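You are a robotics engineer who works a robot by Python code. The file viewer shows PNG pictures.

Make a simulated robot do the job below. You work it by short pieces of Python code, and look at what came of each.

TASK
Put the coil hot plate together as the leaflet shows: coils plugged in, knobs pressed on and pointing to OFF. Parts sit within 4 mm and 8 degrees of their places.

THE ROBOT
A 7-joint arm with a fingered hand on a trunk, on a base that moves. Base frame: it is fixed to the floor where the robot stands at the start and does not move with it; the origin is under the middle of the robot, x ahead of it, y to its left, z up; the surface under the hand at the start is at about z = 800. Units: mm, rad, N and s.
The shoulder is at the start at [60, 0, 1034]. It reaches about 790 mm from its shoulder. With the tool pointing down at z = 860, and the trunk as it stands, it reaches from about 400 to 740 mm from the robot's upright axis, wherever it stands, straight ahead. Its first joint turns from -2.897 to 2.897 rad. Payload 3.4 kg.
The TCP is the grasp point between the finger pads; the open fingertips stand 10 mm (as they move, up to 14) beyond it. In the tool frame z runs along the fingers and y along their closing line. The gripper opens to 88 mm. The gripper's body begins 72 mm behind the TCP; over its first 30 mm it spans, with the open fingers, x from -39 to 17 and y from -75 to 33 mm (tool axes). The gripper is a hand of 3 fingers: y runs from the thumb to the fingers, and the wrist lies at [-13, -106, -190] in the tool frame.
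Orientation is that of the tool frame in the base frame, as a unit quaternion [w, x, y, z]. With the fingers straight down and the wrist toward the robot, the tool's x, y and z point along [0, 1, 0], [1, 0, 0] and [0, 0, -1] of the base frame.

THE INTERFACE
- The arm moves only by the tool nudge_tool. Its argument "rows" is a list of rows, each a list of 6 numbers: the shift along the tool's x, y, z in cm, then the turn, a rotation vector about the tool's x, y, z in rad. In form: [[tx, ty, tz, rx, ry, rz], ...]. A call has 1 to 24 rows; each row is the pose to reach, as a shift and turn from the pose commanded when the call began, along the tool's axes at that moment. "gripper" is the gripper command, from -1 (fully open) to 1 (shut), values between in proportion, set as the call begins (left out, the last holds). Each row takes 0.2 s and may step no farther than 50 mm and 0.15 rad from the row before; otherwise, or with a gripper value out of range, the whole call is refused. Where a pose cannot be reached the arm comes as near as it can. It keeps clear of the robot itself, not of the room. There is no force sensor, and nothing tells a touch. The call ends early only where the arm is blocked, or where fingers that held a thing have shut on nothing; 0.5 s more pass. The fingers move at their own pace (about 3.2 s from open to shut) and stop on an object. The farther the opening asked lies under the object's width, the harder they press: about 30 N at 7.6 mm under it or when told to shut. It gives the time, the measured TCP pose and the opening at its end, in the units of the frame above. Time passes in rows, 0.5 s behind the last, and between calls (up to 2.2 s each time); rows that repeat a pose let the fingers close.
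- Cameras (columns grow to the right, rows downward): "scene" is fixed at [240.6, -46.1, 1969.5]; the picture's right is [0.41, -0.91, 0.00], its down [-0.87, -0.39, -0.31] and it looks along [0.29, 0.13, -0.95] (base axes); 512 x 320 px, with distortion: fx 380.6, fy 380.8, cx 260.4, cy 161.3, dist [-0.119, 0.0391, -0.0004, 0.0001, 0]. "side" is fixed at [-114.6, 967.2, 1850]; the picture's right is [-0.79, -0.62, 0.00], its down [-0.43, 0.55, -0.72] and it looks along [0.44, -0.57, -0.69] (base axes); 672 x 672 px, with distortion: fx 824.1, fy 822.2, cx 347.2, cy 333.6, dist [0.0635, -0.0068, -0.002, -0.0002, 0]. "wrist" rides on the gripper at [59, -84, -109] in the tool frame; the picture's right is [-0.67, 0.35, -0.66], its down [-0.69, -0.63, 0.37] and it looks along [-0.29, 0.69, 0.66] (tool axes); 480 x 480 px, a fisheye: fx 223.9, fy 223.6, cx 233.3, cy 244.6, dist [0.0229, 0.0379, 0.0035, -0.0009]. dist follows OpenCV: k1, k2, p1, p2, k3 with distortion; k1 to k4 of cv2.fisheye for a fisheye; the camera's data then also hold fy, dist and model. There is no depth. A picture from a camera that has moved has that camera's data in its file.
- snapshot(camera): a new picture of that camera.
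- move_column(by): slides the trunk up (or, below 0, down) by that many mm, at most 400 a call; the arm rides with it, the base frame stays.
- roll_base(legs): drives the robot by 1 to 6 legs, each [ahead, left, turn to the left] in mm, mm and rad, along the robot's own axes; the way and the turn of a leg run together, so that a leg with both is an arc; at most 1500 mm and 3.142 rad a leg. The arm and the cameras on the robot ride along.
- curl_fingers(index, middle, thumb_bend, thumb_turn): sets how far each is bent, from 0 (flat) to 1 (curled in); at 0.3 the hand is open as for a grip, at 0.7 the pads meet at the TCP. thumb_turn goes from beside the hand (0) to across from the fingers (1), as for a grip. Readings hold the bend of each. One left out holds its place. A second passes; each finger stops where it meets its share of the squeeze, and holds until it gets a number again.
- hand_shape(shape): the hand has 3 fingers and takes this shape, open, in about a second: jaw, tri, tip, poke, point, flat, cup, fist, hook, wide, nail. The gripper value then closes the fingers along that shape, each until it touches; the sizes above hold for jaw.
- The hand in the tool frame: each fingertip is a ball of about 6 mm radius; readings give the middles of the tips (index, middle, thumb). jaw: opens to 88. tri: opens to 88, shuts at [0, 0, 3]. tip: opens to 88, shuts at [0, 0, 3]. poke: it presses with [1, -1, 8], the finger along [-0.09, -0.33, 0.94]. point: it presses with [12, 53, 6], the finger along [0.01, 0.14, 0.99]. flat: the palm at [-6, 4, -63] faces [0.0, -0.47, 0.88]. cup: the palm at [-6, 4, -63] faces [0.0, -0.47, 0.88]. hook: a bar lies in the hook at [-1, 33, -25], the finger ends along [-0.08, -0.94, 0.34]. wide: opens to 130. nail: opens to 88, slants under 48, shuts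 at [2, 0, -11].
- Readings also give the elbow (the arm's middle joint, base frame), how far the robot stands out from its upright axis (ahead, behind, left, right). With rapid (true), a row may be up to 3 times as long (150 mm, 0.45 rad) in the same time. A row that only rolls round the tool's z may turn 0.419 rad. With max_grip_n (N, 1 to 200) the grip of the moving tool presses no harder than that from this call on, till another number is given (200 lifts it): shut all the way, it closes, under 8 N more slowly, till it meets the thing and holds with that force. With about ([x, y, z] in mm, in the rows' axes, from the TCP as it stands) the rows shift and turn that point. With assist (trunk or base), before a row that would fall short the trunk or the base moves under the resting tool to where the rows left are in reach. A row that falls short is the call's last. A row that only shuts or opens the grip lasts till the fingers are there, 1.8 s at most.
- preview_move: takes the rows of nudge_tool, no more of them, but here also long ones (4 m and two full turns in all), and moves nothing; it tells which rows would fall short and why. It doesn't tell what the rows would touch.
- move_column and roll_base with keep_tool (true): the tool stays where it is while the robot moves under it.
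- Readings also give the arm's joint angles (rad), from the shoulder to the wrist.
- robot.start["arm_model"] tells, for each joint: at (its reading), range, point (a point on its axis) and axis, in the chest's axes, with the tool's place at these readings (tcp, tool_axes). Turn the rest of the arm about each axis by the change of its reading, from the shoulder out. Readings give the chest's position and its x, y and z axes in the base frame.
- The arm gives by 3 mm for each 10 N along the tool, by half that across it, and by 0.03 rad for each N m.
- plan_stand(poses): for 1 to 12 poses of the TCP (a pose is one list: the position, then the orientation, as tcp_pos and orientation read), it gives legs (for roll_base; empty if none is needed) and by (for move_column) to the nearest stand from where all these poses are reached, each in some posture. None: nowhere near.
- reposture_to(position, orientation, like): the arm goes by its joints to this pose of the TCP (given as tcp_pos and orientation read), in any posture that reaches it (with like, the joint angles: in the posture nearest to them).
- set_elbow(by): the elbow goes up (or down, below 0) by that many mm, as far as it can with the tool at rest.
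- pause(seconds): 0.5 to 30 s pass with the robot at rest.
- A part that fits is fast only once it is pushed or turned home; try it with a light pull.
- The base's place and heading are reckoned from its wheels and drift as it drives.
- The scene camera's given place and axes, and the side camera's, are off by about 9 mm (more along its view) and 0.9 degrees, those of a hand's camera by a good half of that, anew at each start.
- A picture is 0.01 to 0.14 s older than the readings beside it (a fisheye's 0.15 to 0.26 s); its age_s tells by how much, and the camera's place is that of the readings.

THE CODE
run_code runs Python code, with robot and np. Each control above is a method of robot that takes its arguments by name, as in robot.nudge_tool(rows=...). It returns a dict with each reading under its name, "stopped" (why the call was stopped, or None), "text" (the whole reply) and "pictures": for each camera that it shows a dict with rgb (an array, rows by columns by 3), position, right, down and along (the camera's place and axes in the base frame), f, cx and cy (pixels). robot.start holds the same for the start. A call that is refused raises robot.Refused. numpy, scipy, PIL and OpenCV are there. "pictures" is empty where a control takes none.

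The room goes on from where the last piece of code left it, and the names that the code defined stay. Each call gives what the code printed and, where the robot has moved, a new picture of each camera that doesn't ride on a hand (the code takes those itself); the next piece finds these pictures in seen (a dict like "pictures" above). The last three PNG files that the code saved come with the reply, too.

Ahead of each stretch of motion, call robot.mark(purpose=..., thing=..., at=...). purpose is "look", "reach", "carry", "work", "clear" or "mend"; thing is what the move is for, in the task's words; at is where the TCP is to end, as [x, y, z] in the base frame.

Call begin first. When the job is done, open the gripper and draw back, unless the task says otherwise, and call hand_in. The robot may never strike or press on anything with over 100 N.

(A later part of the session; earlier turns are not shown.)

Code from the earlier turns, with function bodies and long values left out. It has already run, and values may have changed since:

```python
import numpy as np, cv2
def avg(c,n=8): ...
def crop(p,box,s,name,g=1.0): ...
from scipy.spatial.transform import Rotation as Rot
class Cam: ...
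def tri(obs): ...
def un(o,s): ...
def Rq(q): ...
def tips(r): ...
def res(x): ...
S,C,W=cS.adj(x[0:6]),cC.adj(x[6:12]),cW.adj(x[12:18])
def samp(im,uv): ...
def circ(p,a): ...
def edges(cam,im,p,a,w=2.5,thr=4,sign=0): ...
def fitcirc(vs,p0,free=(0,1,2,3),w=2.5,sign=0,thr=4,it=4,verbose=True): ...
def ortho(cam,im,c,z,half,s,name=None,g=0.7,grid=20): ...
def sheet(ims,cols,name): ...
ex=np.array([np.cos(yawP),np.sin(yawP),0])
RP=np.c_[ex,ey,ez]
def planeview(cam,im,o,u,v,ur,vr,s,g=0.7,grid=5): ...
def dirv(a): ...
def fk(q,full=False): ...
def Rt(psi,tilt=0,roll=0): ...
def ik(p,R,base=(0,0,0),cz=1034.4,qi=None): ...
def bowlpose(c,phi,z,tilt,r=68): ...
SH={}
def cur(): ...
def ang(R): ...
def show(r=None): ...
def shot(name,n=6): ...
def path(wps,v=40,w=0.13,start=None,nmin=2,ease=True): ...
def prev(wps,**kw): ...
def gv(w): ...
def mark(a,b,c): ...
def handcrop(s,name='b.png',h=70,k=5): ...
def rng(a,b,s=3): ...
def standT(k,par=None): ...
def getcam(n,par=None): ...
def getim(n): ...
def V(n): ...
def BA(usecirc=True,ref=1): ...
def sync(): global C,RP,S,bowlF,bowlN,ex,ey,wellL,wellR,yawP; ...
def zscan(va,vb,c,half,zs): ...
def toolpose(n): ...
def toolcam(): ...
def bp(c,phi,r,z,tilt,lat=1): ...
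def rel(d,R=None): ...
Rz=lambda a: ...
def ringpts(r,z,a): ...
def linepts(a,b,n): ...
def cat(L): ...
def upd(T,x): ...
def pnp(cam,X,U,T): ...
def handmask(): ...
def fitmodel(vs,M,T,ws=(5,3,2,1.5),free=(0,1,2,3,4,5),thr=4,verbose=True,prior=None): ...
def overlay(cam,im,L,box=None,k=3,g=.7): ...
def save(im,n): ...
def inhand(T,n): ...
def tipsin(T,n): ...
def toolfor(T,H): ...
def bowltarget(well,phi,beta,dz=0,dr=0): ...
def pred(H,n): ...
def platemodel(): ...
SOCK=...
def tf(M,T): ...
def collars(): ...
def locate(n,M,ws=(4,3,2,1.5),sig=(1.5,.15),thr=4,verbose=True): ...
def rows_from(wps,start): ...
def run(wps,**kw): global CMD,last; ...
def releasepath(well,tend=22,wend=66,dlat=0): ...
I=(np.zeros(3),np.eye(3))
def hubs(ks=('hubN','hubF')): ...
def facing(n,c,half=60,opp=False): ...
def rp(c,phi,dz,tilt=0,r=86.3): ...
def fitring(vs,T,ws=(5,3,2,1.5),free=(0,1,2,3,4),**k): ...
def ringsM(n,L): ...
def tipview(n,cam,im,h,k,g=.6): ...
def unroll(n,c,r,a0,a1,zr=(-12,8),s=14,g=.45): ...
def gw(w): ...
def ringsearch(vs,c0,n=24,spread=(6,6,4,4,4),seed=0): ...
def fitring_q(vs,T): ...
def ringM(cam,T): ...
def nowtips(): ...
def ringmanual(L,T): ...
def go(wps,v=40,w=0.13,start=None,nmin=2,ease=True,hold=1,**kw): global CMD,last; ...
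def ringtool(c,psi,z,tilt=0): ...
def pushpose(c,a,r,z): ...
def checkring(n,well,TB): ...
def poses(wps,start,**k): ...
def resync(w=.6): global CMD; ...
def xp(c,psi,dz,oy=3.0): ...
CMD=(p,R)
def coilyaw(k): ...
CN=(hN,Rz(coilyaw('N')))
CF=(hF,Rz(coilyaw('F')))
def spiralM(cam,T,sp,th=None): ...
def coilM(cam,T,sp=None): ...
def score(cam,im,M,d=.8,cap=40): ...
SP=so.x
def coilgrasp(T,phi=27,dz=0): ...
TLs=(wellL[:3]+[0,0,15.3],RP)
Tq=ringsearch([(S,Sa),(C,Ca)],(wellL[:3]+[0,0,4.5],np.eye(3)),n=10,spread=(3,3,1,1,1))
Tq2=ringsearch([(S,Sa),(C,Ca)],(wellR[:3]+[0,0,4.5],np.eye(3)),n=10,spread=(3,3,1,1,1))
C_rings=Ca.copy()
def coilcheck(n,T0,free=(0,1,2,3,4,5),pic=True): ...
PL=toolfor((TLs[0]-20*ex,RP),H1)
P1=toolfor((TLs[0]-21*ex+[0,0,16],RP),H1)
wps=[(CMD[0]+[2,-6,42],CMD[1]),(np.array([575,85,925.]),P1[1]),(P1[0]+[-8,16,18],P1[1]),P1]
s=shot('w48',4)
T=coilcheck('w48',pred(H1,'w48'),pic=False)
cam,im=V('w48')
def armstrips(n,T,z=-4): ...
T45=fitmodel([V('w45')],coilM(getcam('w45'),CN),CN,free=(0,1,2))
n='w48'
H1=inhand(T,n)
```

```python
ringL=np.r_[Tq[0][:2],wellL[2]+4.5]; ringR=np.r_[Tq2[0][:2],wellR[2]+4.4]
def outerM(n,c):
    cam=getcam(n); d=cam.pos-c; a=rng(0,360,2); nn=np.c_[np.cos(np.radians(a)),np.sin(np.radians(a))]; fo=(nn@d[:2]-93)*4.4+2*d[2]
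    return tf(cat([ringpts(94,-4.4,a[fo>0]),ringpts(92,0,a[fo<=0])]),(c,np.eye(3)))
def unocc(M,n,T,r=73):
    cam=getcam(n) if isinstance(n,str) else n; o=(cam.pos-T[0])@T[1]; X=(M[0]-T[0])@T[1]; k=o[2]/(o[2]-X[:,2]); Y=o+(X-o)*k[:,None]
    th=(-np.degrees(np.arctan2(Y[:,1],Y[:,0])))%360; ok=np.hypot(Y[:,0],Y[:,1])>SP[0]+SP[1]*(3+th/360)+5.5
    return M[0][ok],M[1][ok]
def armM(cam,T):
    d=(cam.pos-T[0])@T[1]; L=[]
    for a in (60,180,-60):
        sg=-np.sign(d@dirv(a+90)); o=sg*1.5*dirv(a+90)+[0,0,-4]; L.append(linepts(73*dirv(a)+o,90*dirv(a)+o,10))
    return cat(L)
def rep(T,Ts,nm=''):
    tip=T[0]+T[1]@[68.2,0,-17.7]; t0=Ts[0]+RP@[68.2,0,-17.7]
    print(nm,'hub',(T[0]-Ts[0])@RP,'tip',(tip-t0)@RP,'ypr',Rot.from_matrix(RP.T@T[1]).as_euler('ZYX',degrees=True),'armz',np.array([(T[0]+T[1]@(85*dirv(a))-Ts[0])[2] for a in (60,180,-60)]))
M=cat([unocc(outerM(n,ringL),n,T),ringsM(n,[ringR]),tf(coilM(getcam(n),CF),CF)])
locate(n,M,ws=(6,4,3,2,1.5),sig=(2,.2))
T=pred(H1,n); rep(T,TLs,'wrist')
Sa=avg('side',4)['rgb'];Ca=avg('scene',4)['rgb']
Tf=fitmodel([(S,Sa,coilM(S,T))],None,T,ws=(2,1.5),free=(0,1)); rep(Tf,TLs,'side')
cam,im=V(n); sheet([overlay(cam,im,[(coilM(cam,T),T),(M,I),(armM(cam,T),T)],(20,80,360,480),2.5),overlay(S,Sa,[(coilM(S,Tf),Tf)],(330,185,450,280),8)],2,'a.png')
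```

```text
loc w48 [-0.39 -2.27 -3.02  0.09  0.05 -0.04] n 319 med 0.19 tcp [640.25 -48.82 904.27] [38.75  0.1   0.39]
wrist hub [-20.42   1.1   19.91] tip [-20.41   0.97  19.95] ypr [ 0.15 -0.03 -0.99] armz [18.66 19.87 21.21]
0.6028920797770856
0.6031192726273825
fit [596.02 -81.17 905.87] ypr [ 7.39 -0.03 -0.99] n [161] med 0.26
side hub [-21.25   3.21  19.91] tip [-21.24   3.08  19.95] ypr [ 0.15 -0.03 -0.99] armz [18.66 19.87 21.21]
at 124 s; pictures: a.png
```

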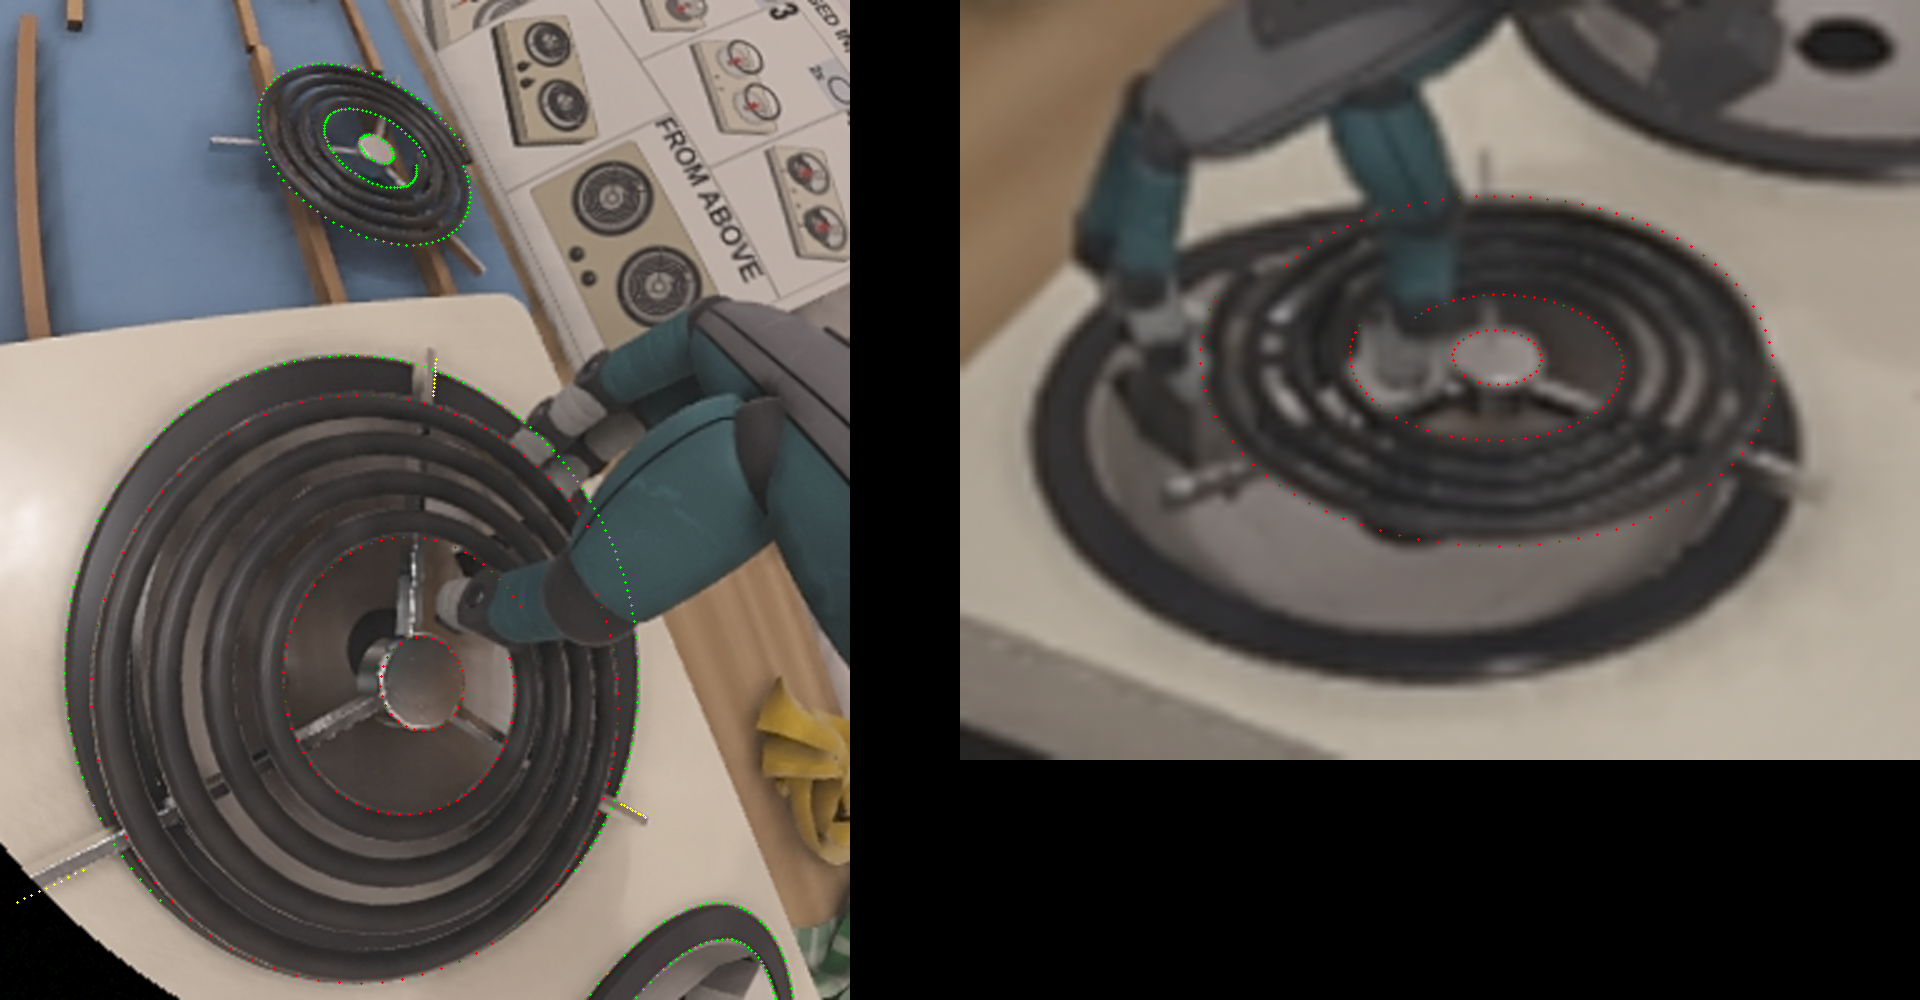

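```python
Tnow=(TLs[0]+RP@[-19.3,-0.3,17.0],T[1])
def movecoil(Tn,Tg):
    dR=Tg[1]@Tn[1].T; return Tg[0]+dR@(CMD[0]-Tn[0]),dR@CMD[1]
tgt=movecoil(Tnow,(TLs[0]+RP@[-18.8,0,0.7],RP)); print(tgt[0]-CMD[0],ang(tgt[1]))
mark('carry','coil',tgt[0])
go([tgt],v=7,hold=2)
def atwell(n,H,Ts,rg,other,extra=None):
    s=shot(n,4); cam,im=V(n); T0=pred(H,n)
    T=fitmodel([V(n)],cat([coilM(cam,T0),armM(cam,T0)]),T0,ws=(4,3,2,1.5),free=(0,1,2,3,4)); H=inhand(T,n); print('inhand',H[0]); print(tipsin(T,n)); rep(T,Ts,'raw')
    M=cat([unocc(outerM(n,rg),n,T),other(n)]); locate(n,M,ws=(6,4,3,2,1.5),sig=(2,.2)); T=pred(H,n); rep(T,Ts,'wrist')
    Sa=avg('side',4)['rgb']; Tf=fitmodel([(S,Sa,coilM(S,T))],None,T,ws=(2,1.5),free=(0,1),verbose=False); rep(Tf,Ts,'side')
    cam,im=V(n); u=S.proj(Ts[0])[0].astype(int)
    sheet([overlay(cam,im,[(coilM(cam,T),T),(M,I)],(20,180,320,480),2.5),overlay(S,Sa,[],(u[0]-60,u[1]-50,u[0]+60,u[1]+45),6.5),armstrips(n,T)],3,'a.png')
    return T,H
oth=lambda n: cat([ringsM(n,[ringR]),tf(coilM(getcam(n),CF),CF)])
T,H1=atwell('w49',H1,TLs,ringL,oth)
```

```text
[  0.54   0.28 -15.85] [38.45 -0.33  1.34]
t 125.7 tcp [641.6 -50.4 885. ] ang [38.56 -0.17  1.23] w 29.8 stop None
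  q [ 1.38  1.23  1.32  1.38 -0.7   0.92 -0.81] tips [[4.9, 16.8, 4.5], [-10.1, 17.0, 3.1], [0.6, -31.0, 2.1]] bend [0.6  0.6  0.53 1.  ] chest [  92.5  104.1 1033.2]
fit [599.12 -86.27 887.11] ypr [ 7.23  0.6  -0.5 ] n [177] med 0.32
inhand [  0.34 -54.95  -1.47]
[[72.   35.09 -4.63]
 [72.76 23.19 -3.57]
 [24.01 32.17 -3.15]]
raw hub [-18.81  -2.24   1.15] tip [-19.    -2.41   0.44] ypr [-0.02  0.6  -0.5 ] armz [0.06 2.03 1.35]
loc w49 [-0.97 -0.96  0.99  0.11  0.07 -0.06] n 336 med 0.18 tcp [642.58 -50.63 885.13] [38.67 -0.32  1.12]
wrist hub [-18.27  -0.75   0.34] tip [-18.42  -0.82  -0.23] ypr [ 0.07  0.48 -0.49] armz [-0.65  1.06  0.62]
0.603181771237371
side hub [-18.75  -1.55   0.34] tip [-18.9   -1.62  -0.23] ypr [ 0.07  0.48 -0.49] armz [-0.65  1.06  0.62]
at 126 s; pictures: scene, side
```

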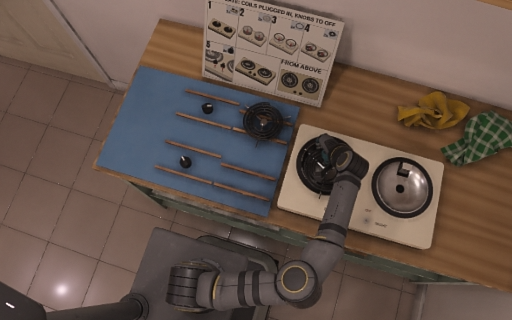

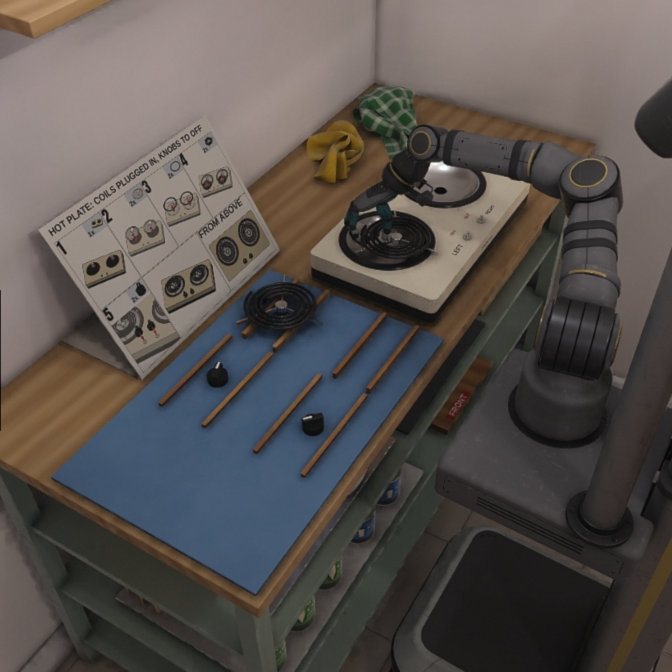

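```python
def wellpic(n,T,Ts):
    cam,im=V(n); u=S.proj(Ts[0])[0].astype(int)
    sheet([overlay(cam,im,[(coilM(cam,T),T),(SOCK,(Ts[0]-[0,0,15.3],RP))],(20,180,320,480),3),overlay(S,SH[n]['S'],[],(u[0]-60,u[1]-50,u[0]+60,u[1]+45),7)],2,'a.png'); save(armstrips(n,T),'b.png')
wellpic('w49',T,TLs)
```

```text
at 126 s; pictures: a.png, b.png
```

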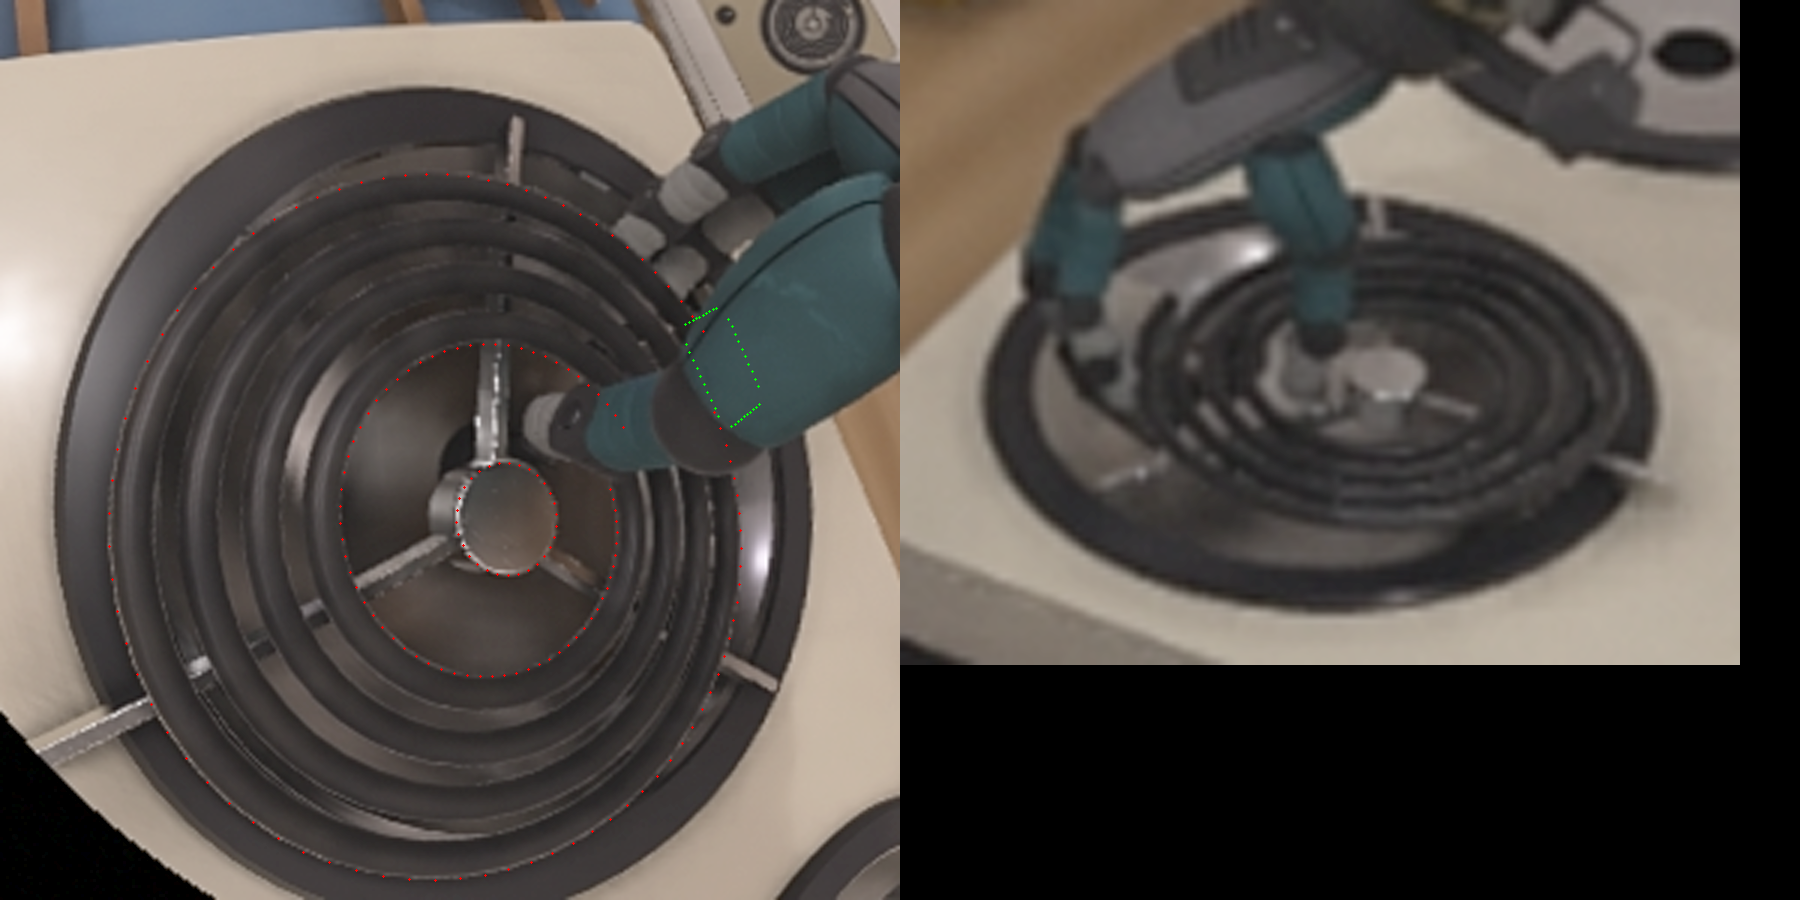

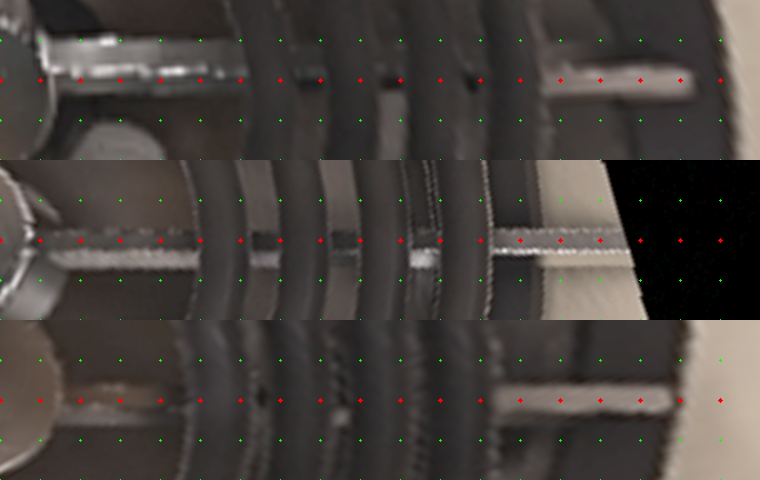

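```python
mark('work','coil',CMD[0]+RP@[18.5,1.1,0])
p0=CMD[0].copy(); R0=CMD[1]
run([(p0+RP@np.array(d),R0) for d in [(1.5,1.0,0.1),(4,1.1,.1),(7,1.1,.1),(9.5,1.1,.1),(9.5,1.1,.1)]])
T,H1=atwell('w50',H1,TLs,ringL,oth); wellpic('w50',T,TLs)
```

```text
t 127.0 tcp [650.6 -48.4 885.4] ang [38.56 -0.23  1.38] w 29.9 stop None
  q [ 1.34  1.23  1.32  1.34 -0.7   0.93 -0.81] tips [[4.5, 17.4, 4.5], [-10.1, 17.0, 3.1], [0.6, -31.0, 2.1]] bend [0.6  0.6  0.53 1.  ] chest [  92.5  103.8 1033.2]
fit [607.51 -83.31 888.28] ypr [ 7.14 -0.06  0.35] n [157] med 0.31
inhand [  1.33 -55.15  -2.58]
[[72.64 33.95 -6.96]
 [73.04 22.43 -5.82]
 [24.17 29.81 -4.67]]
raw hub [-10.12  -0.36   2.32] tip [-10.1   -0.37   2.39] ypr [-0.1  -0.06  0.35] armz [2.81 2.24 1.92]
loc w50 [-2.35 -0.76 -0.79  0.03  0.07 -0.16] n 307 med 0.18 tcp [649.53 -48.7  885.42] [38.6  -0.31  1.13]
wrist hub [-11.85   1.06   1.78] tip [-11.8    1.14   1.97] ypr [ 0.   -0.16  0.24] armz [2.2  1.55 1.59]
0.6028462597463826
side hub [-11.4    2.7    1.78] tip [-11.35   2.78   1.97] ypr [ 0.   -0.16  0.24] armz [2.2  1.55 1.59]
at 127 s; pictures: scene, side, a.png, b.png
```

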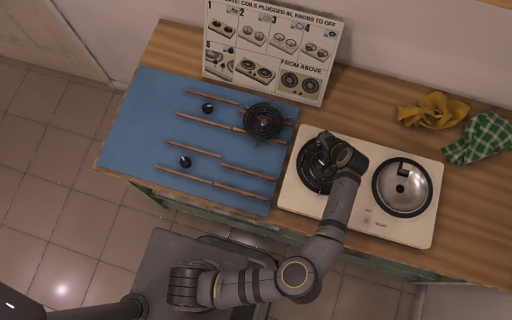

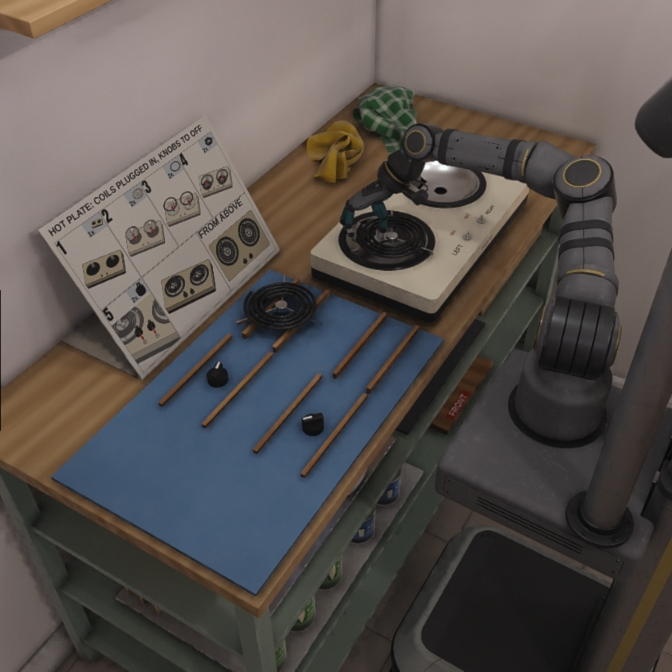

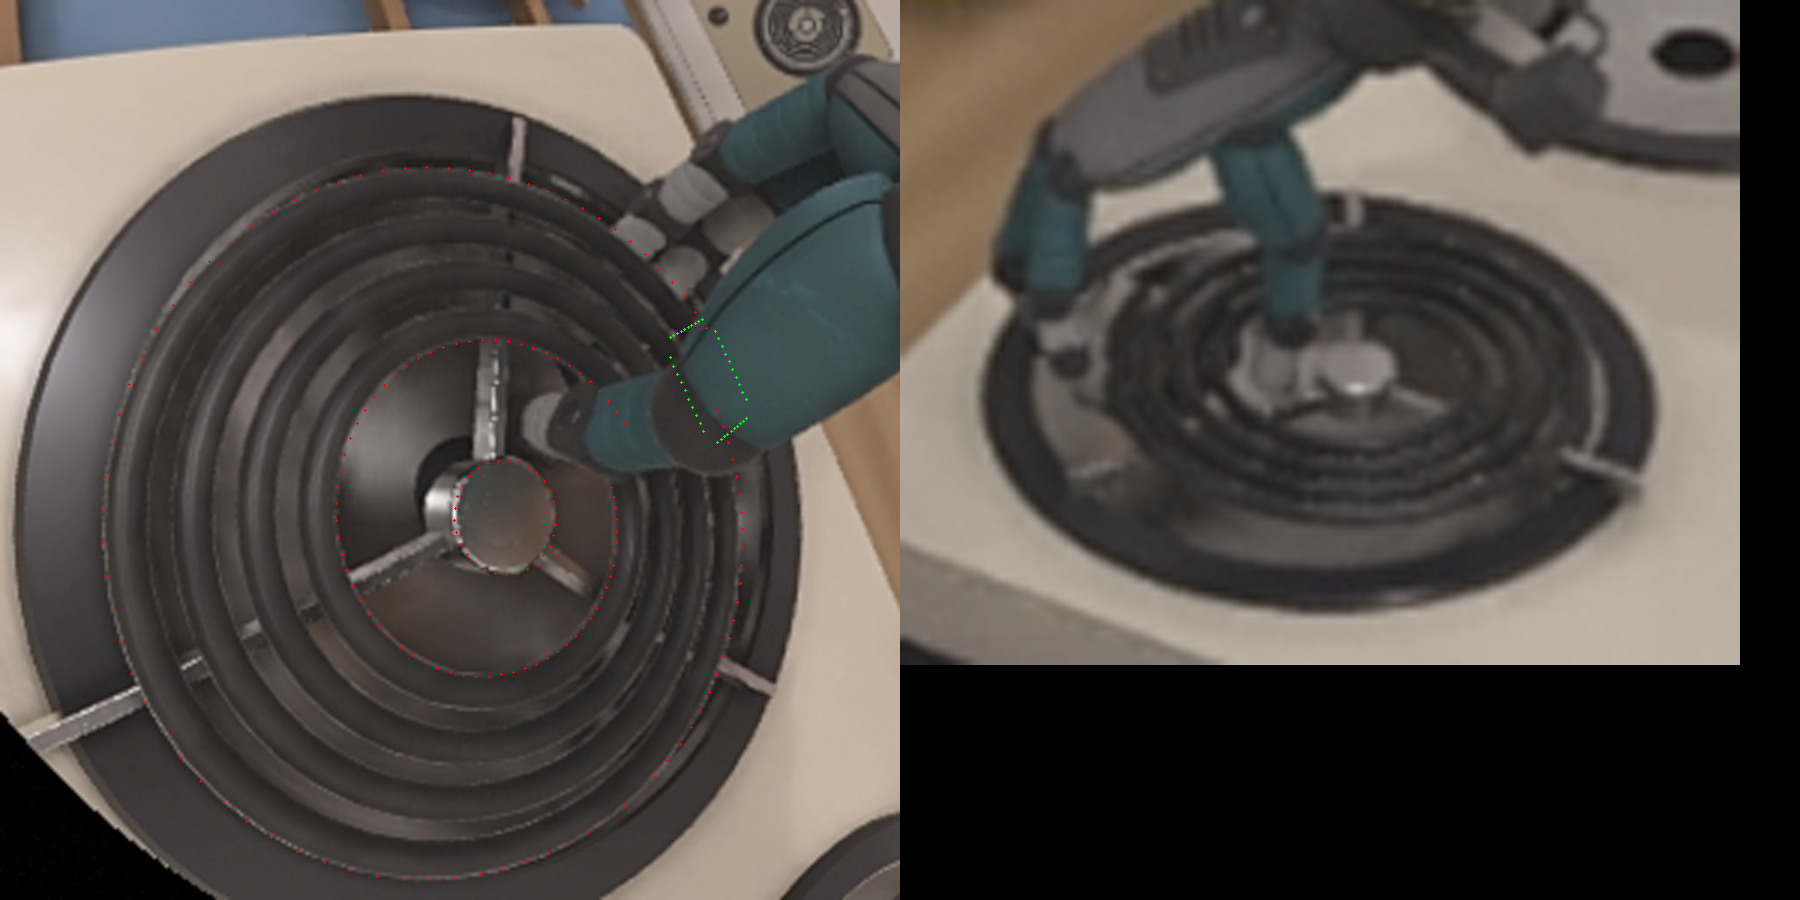

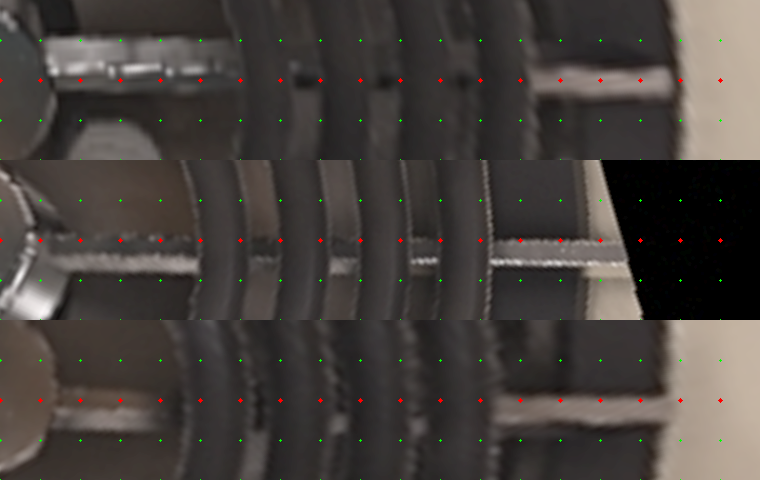

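```python
p0=CMD[0].copy(); R0=CMD[1]
mark('work','coil',p0+RP@[12.5,0,0])
run([(p0+RP@np.array(d),R0) for d in [(3,0,0),(6,0,0),(9,0,0),(11,0,0),(12.5,0,0),(12.5,0,0),(12.5,0,0)]])
T,H1=atwell('w51',H1,TLs,ringL,oth); wellpic('w51',T,TLs)
```

```text
t 128.5 tcp [661.9 -47.3 885.4] ang [38.56 -0.12  1.33] w 30.7 stop None
  q [ 1.29  1.25  1.31  1.27 -0.7   0.95 -0.82] tips [[4.6, 15.9, 4.3], [-9.8, 15.9, 3.6], [0.3, -32.8, 2.6]] bend [0.6  0.61 0.52 1.  ] chest [  92.   103.8 1033.2]
fit [616.75 -82.46 888.08] ypr [ 7.25 -0.39 -0.07] n [158] med 0.22
inhand [  1.41 -55.82  -2.41]
[[71.77 34.04 -6.89]
 [72.54 22.6  -6.59]
 [23.02 28.92 -5.12]]
raw hub [-0.85 -0.68  2.12] tip [-0.73 -0.69  2.59] ypr [ 0.01 -0.39 -0.07] armz [2.32 1.54 2.5 ]
loc w51 [-0.09  0.1   0.89  0.13 -0.03  0.01] n 269 med 0.2 tcp [661.8  -48.19 885.08] [38.69 -0.16  1.37]
wrist hub [-0.17 -0.33  1.41] tip [-0.04 -0.22  1.91] ypr [ 0.09 -0.42  0.03] armz [1.76 0.79 1.68]
0.6032339085140189
side hub [-0.19  1.3   1.41] tip [-0.07  1.41  1.91] ypr [ 0.09 -0.42  0.03] armz [1.76 0.79 1.68]
at 129 s; pictures: scene, side, a.png, b.png
```

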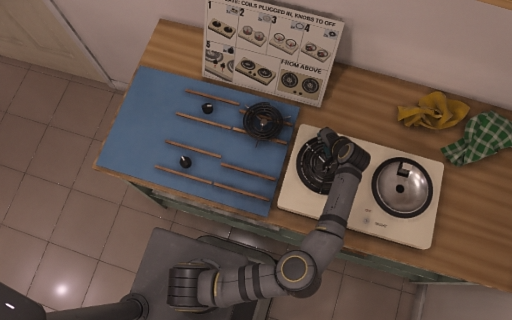

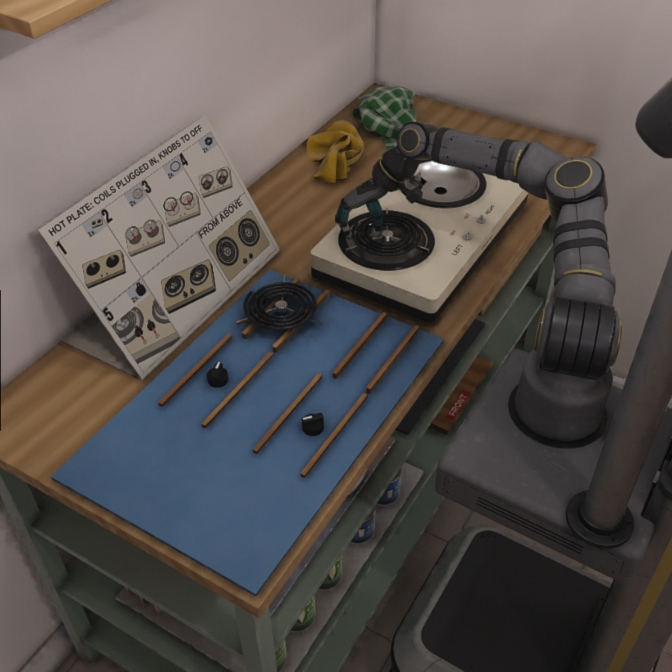

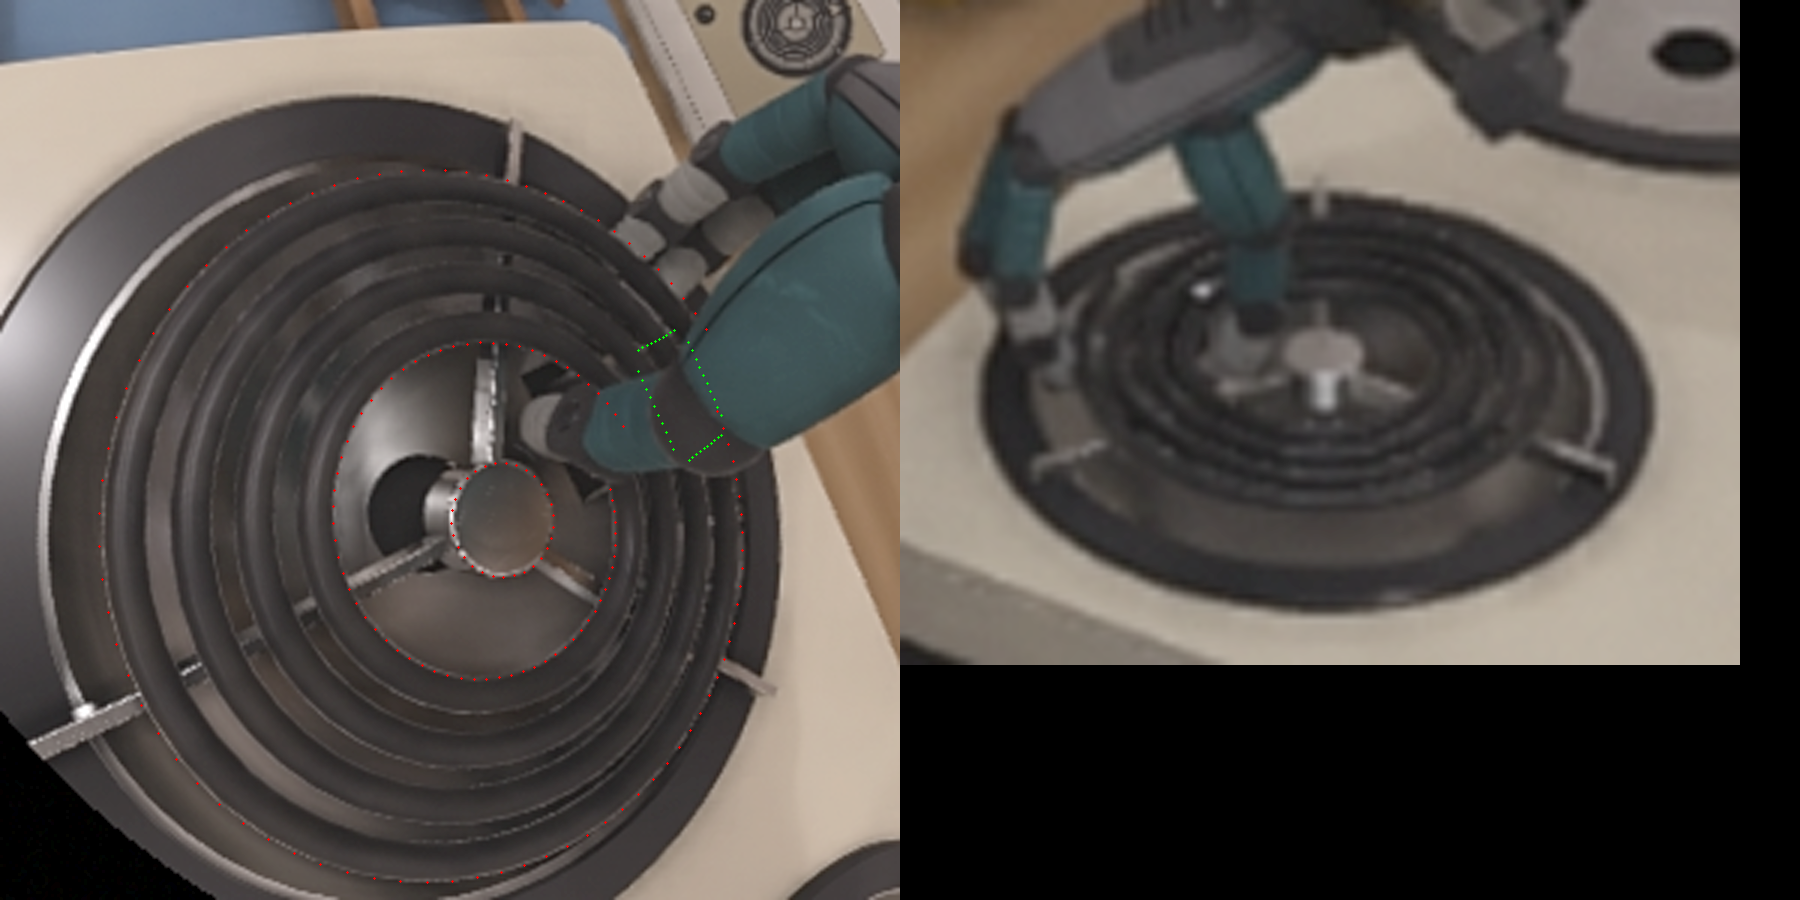

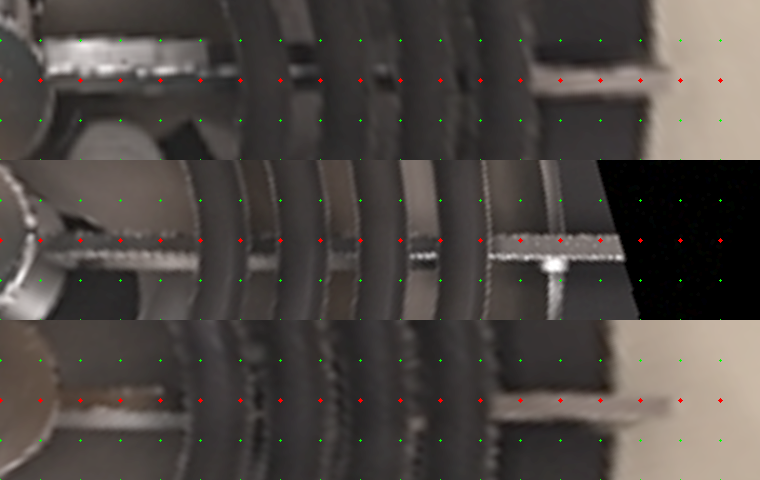

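```python
def plateshift(verbose=True):
    Ca=avg('scene',4)['rgb']; a=cv2.cvtColor(C_rings,cv2.COLOR_RGB2GRAY).astype(np.float32); b=cv2.cvtColor(Ca,cv2.COLOR_RGB2GRAY).astype(np.float32); out=[]
    for u in [(282,205),(428,245),(440,165)]:
        p0=np.array([[u]],np.float32); p1,st,e=cv2.calcOpticalFlowPyrLK(a.astype(np.uint8),(b*a[u[1]-8:u[1]+9,u[0]-8:u[0]+9].mean()/b[u[1]-8:u[1]+9,u[0]-8:u[0]+9].mean()).clip(0,255).astype(np.uint8),p0,None,winSize=(17,17),maxLevel=0)
        out.append((np.ravel(C.onz(p1[0,0].astype(float),870.))-np.ravel(C.onz(p0[0,0].astype(float),870.)))@RP)
    print('plate shift',np.array(out)[:,:2].round(2).tolist())
plateshift()
p0=CMD[0].copy(); R0=CMD[1]
mark('work','coil',p0+RP@[3,0,0])
run([(p0+RP@np.array(d),R0) for d in [(1.5,0,0),(3,0,0),(3,0,0)]])
T,H1=atwell('w52',H1,TLs,ringL,oth); wellpic('w52',T,TLs); plateshift()
```

```text
0.6044496765256941
plate shift [[1.18, 0.21], [-0.64, 0.2], [-0.14, 0.13]]
t 129.3 tcp [663.7 -47.2 884.7] ang [38.56  0.03  1.38] w 31.2 stop None
  q [ 1.28  1.25  1.3   1.26 -0.7   0.95 -0.82] tips [[4.9, 14.9, 2.2], [-10.7, 14.5, 3.1], [-0.6, -33.9, 3.6]] bend [0.62 0.62 0.5  1.  ] chest [  91.1  103.4 1033. ]
fit [619.4  -82.86 887.72] ypr [ 7.28 -0.55 -0.3 ] n [169] med 0.3
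inhand [  1.41 -56.78  -2.48]
[[71.75 34.27 -4.84]
 [72.24 21.86 -6.25]
 [22.92 26.84 -6.23]]
raw hub [ 1.73 -1.42  1.77] tip [ 1.9  -1.47  2.43] ypr [ 0.03 -0.55 -0.3 ] armz [1.79 0.94 2.57]
loc w52 [-1.87 -0.15 -0.97  0.12 -0.04  0.01] n 258 med 0.18 tcp [662.59 -47.62 884.83] [38.71 -0.15  1.41]
wrist hub [-0.11 -0.39  1.24] tip [ 0.06 -0.32  1.92] ypr [ 0.11 -0.57 -0.21] armz [1.39 0.4  1.93]
0.6031308498145683
side hub [-0.35  0.87  1.24] tip [-0.18  0.95  1.92] ypr [ 0.11 -0.57 -0.21] armz [1.39 0.4  1.93]
0.6031812450188868
plate shift [[1.19, 0.21], [-0.62, 0.2], [-0.13, 0.13]]
at 129 s; pictures: scene, side, a.png, b.png
```

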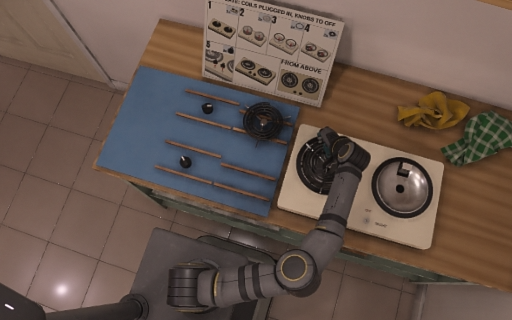

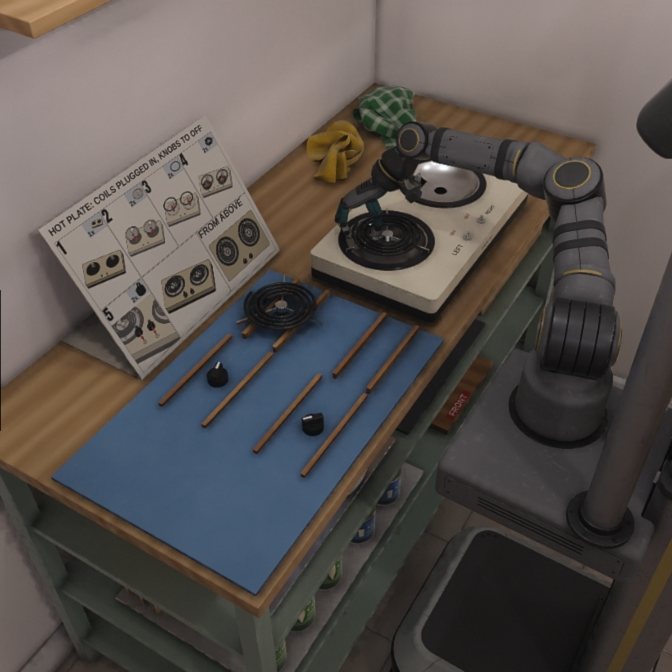

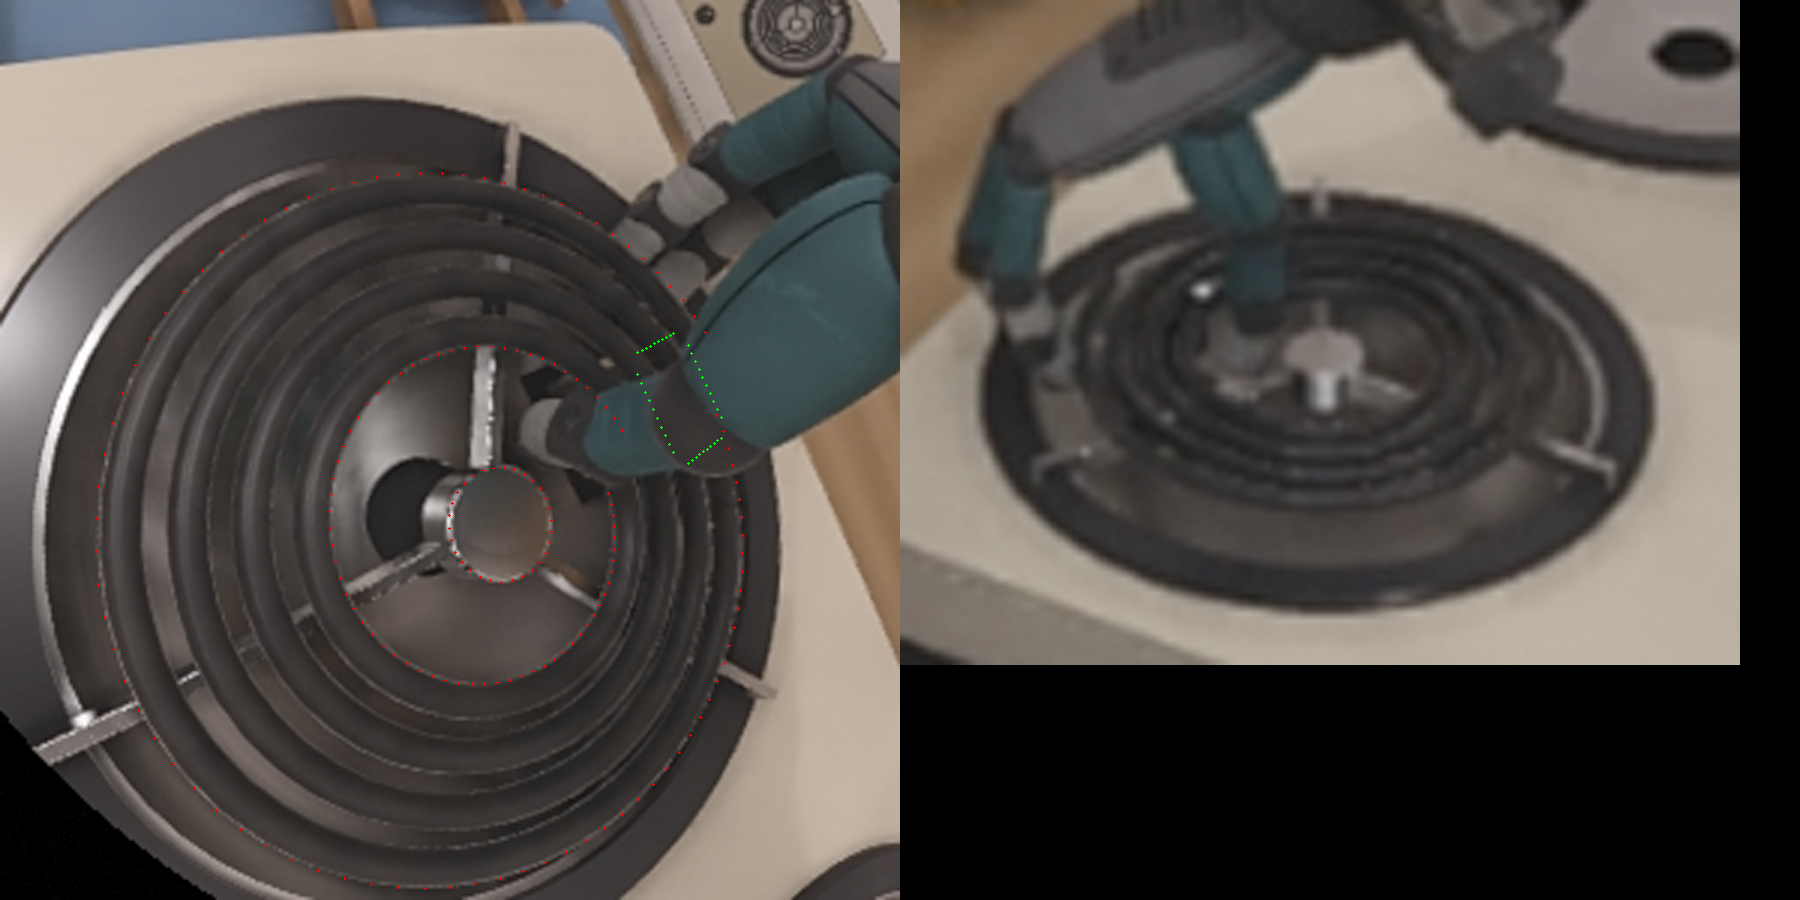

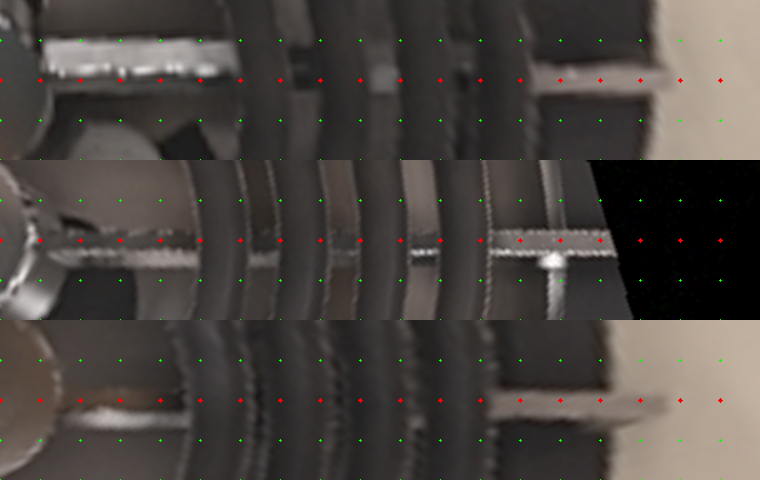

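```python
p0=CMD[0].copy(); R0=CMD[1]
mark('work','coil',p0+RP@[-9,0,0])
run([(p0+RP@np.array(d),R0) for d in [(-4,0,0),(-7,0,0),(-9,0,0),(-9,0,0)]])
T,H1=atwell('w53',H1,TLs,ringL,oth); wellpic('w53',T,TLs); plateshift()
```

```text
t 130.3 tcp [659.4 -47.4 885.4] ang [38.4  -0.43  1.22] w 29.3 stop None
  q [ 1.31  1.24  1.31  1.31 -0.7   0.93 -0.81] tips [[4.4, 18.1, 3.9], [-10.1, 17.4, 4.3], [-1.6, -31.2, 3.6]] bend [0.59 0.59 0.54 1.  ] chest [  92.   102.9 1032.9]
fit [617.44 -81.27 887.42] ypr [ 7.13 -0.33 -0.46] n [170] med 0.3
inhand [ -0.81 -54.37  -2.44]
[[72.71 35.6  -5.7 ]
 [72.38 24.14 -6.53]
 [23.21 29.84 -5.91]]
raw hub [-0.01  0.42  1.46] tip [0.09 0.14 1.86] ypr [-0.12 -0.33 -0.46] armz [1.12 0.97 2.29]
loc w53 [-0.12  1.1  -0.16  0.07  0.03 -0.09] n 279 med 0.19 tcp [659.34 -47.63 885.14] [38.57 -0.48  1.06]
wrist hub [-0.22 -0.51  1.15] tip [-0.1  -0.69  1.63] ypr [-0.02 -0.4  -0.48] armz [0.84 0.56 2.07]
0.6028724986500897
side hub [-0.53  0.35  1.15] tip [-0.41  0.17  1.63] ypr [-0.02 -0.4  -0.48] armz [0.84 0.56 2.07]
0.6045564928825174
plate shift [[1.3, 0.32], [-0.03, 0.02], [-0.15, 0.12]]
at 130 s; pictures: scene, side, a.png, b.png
```

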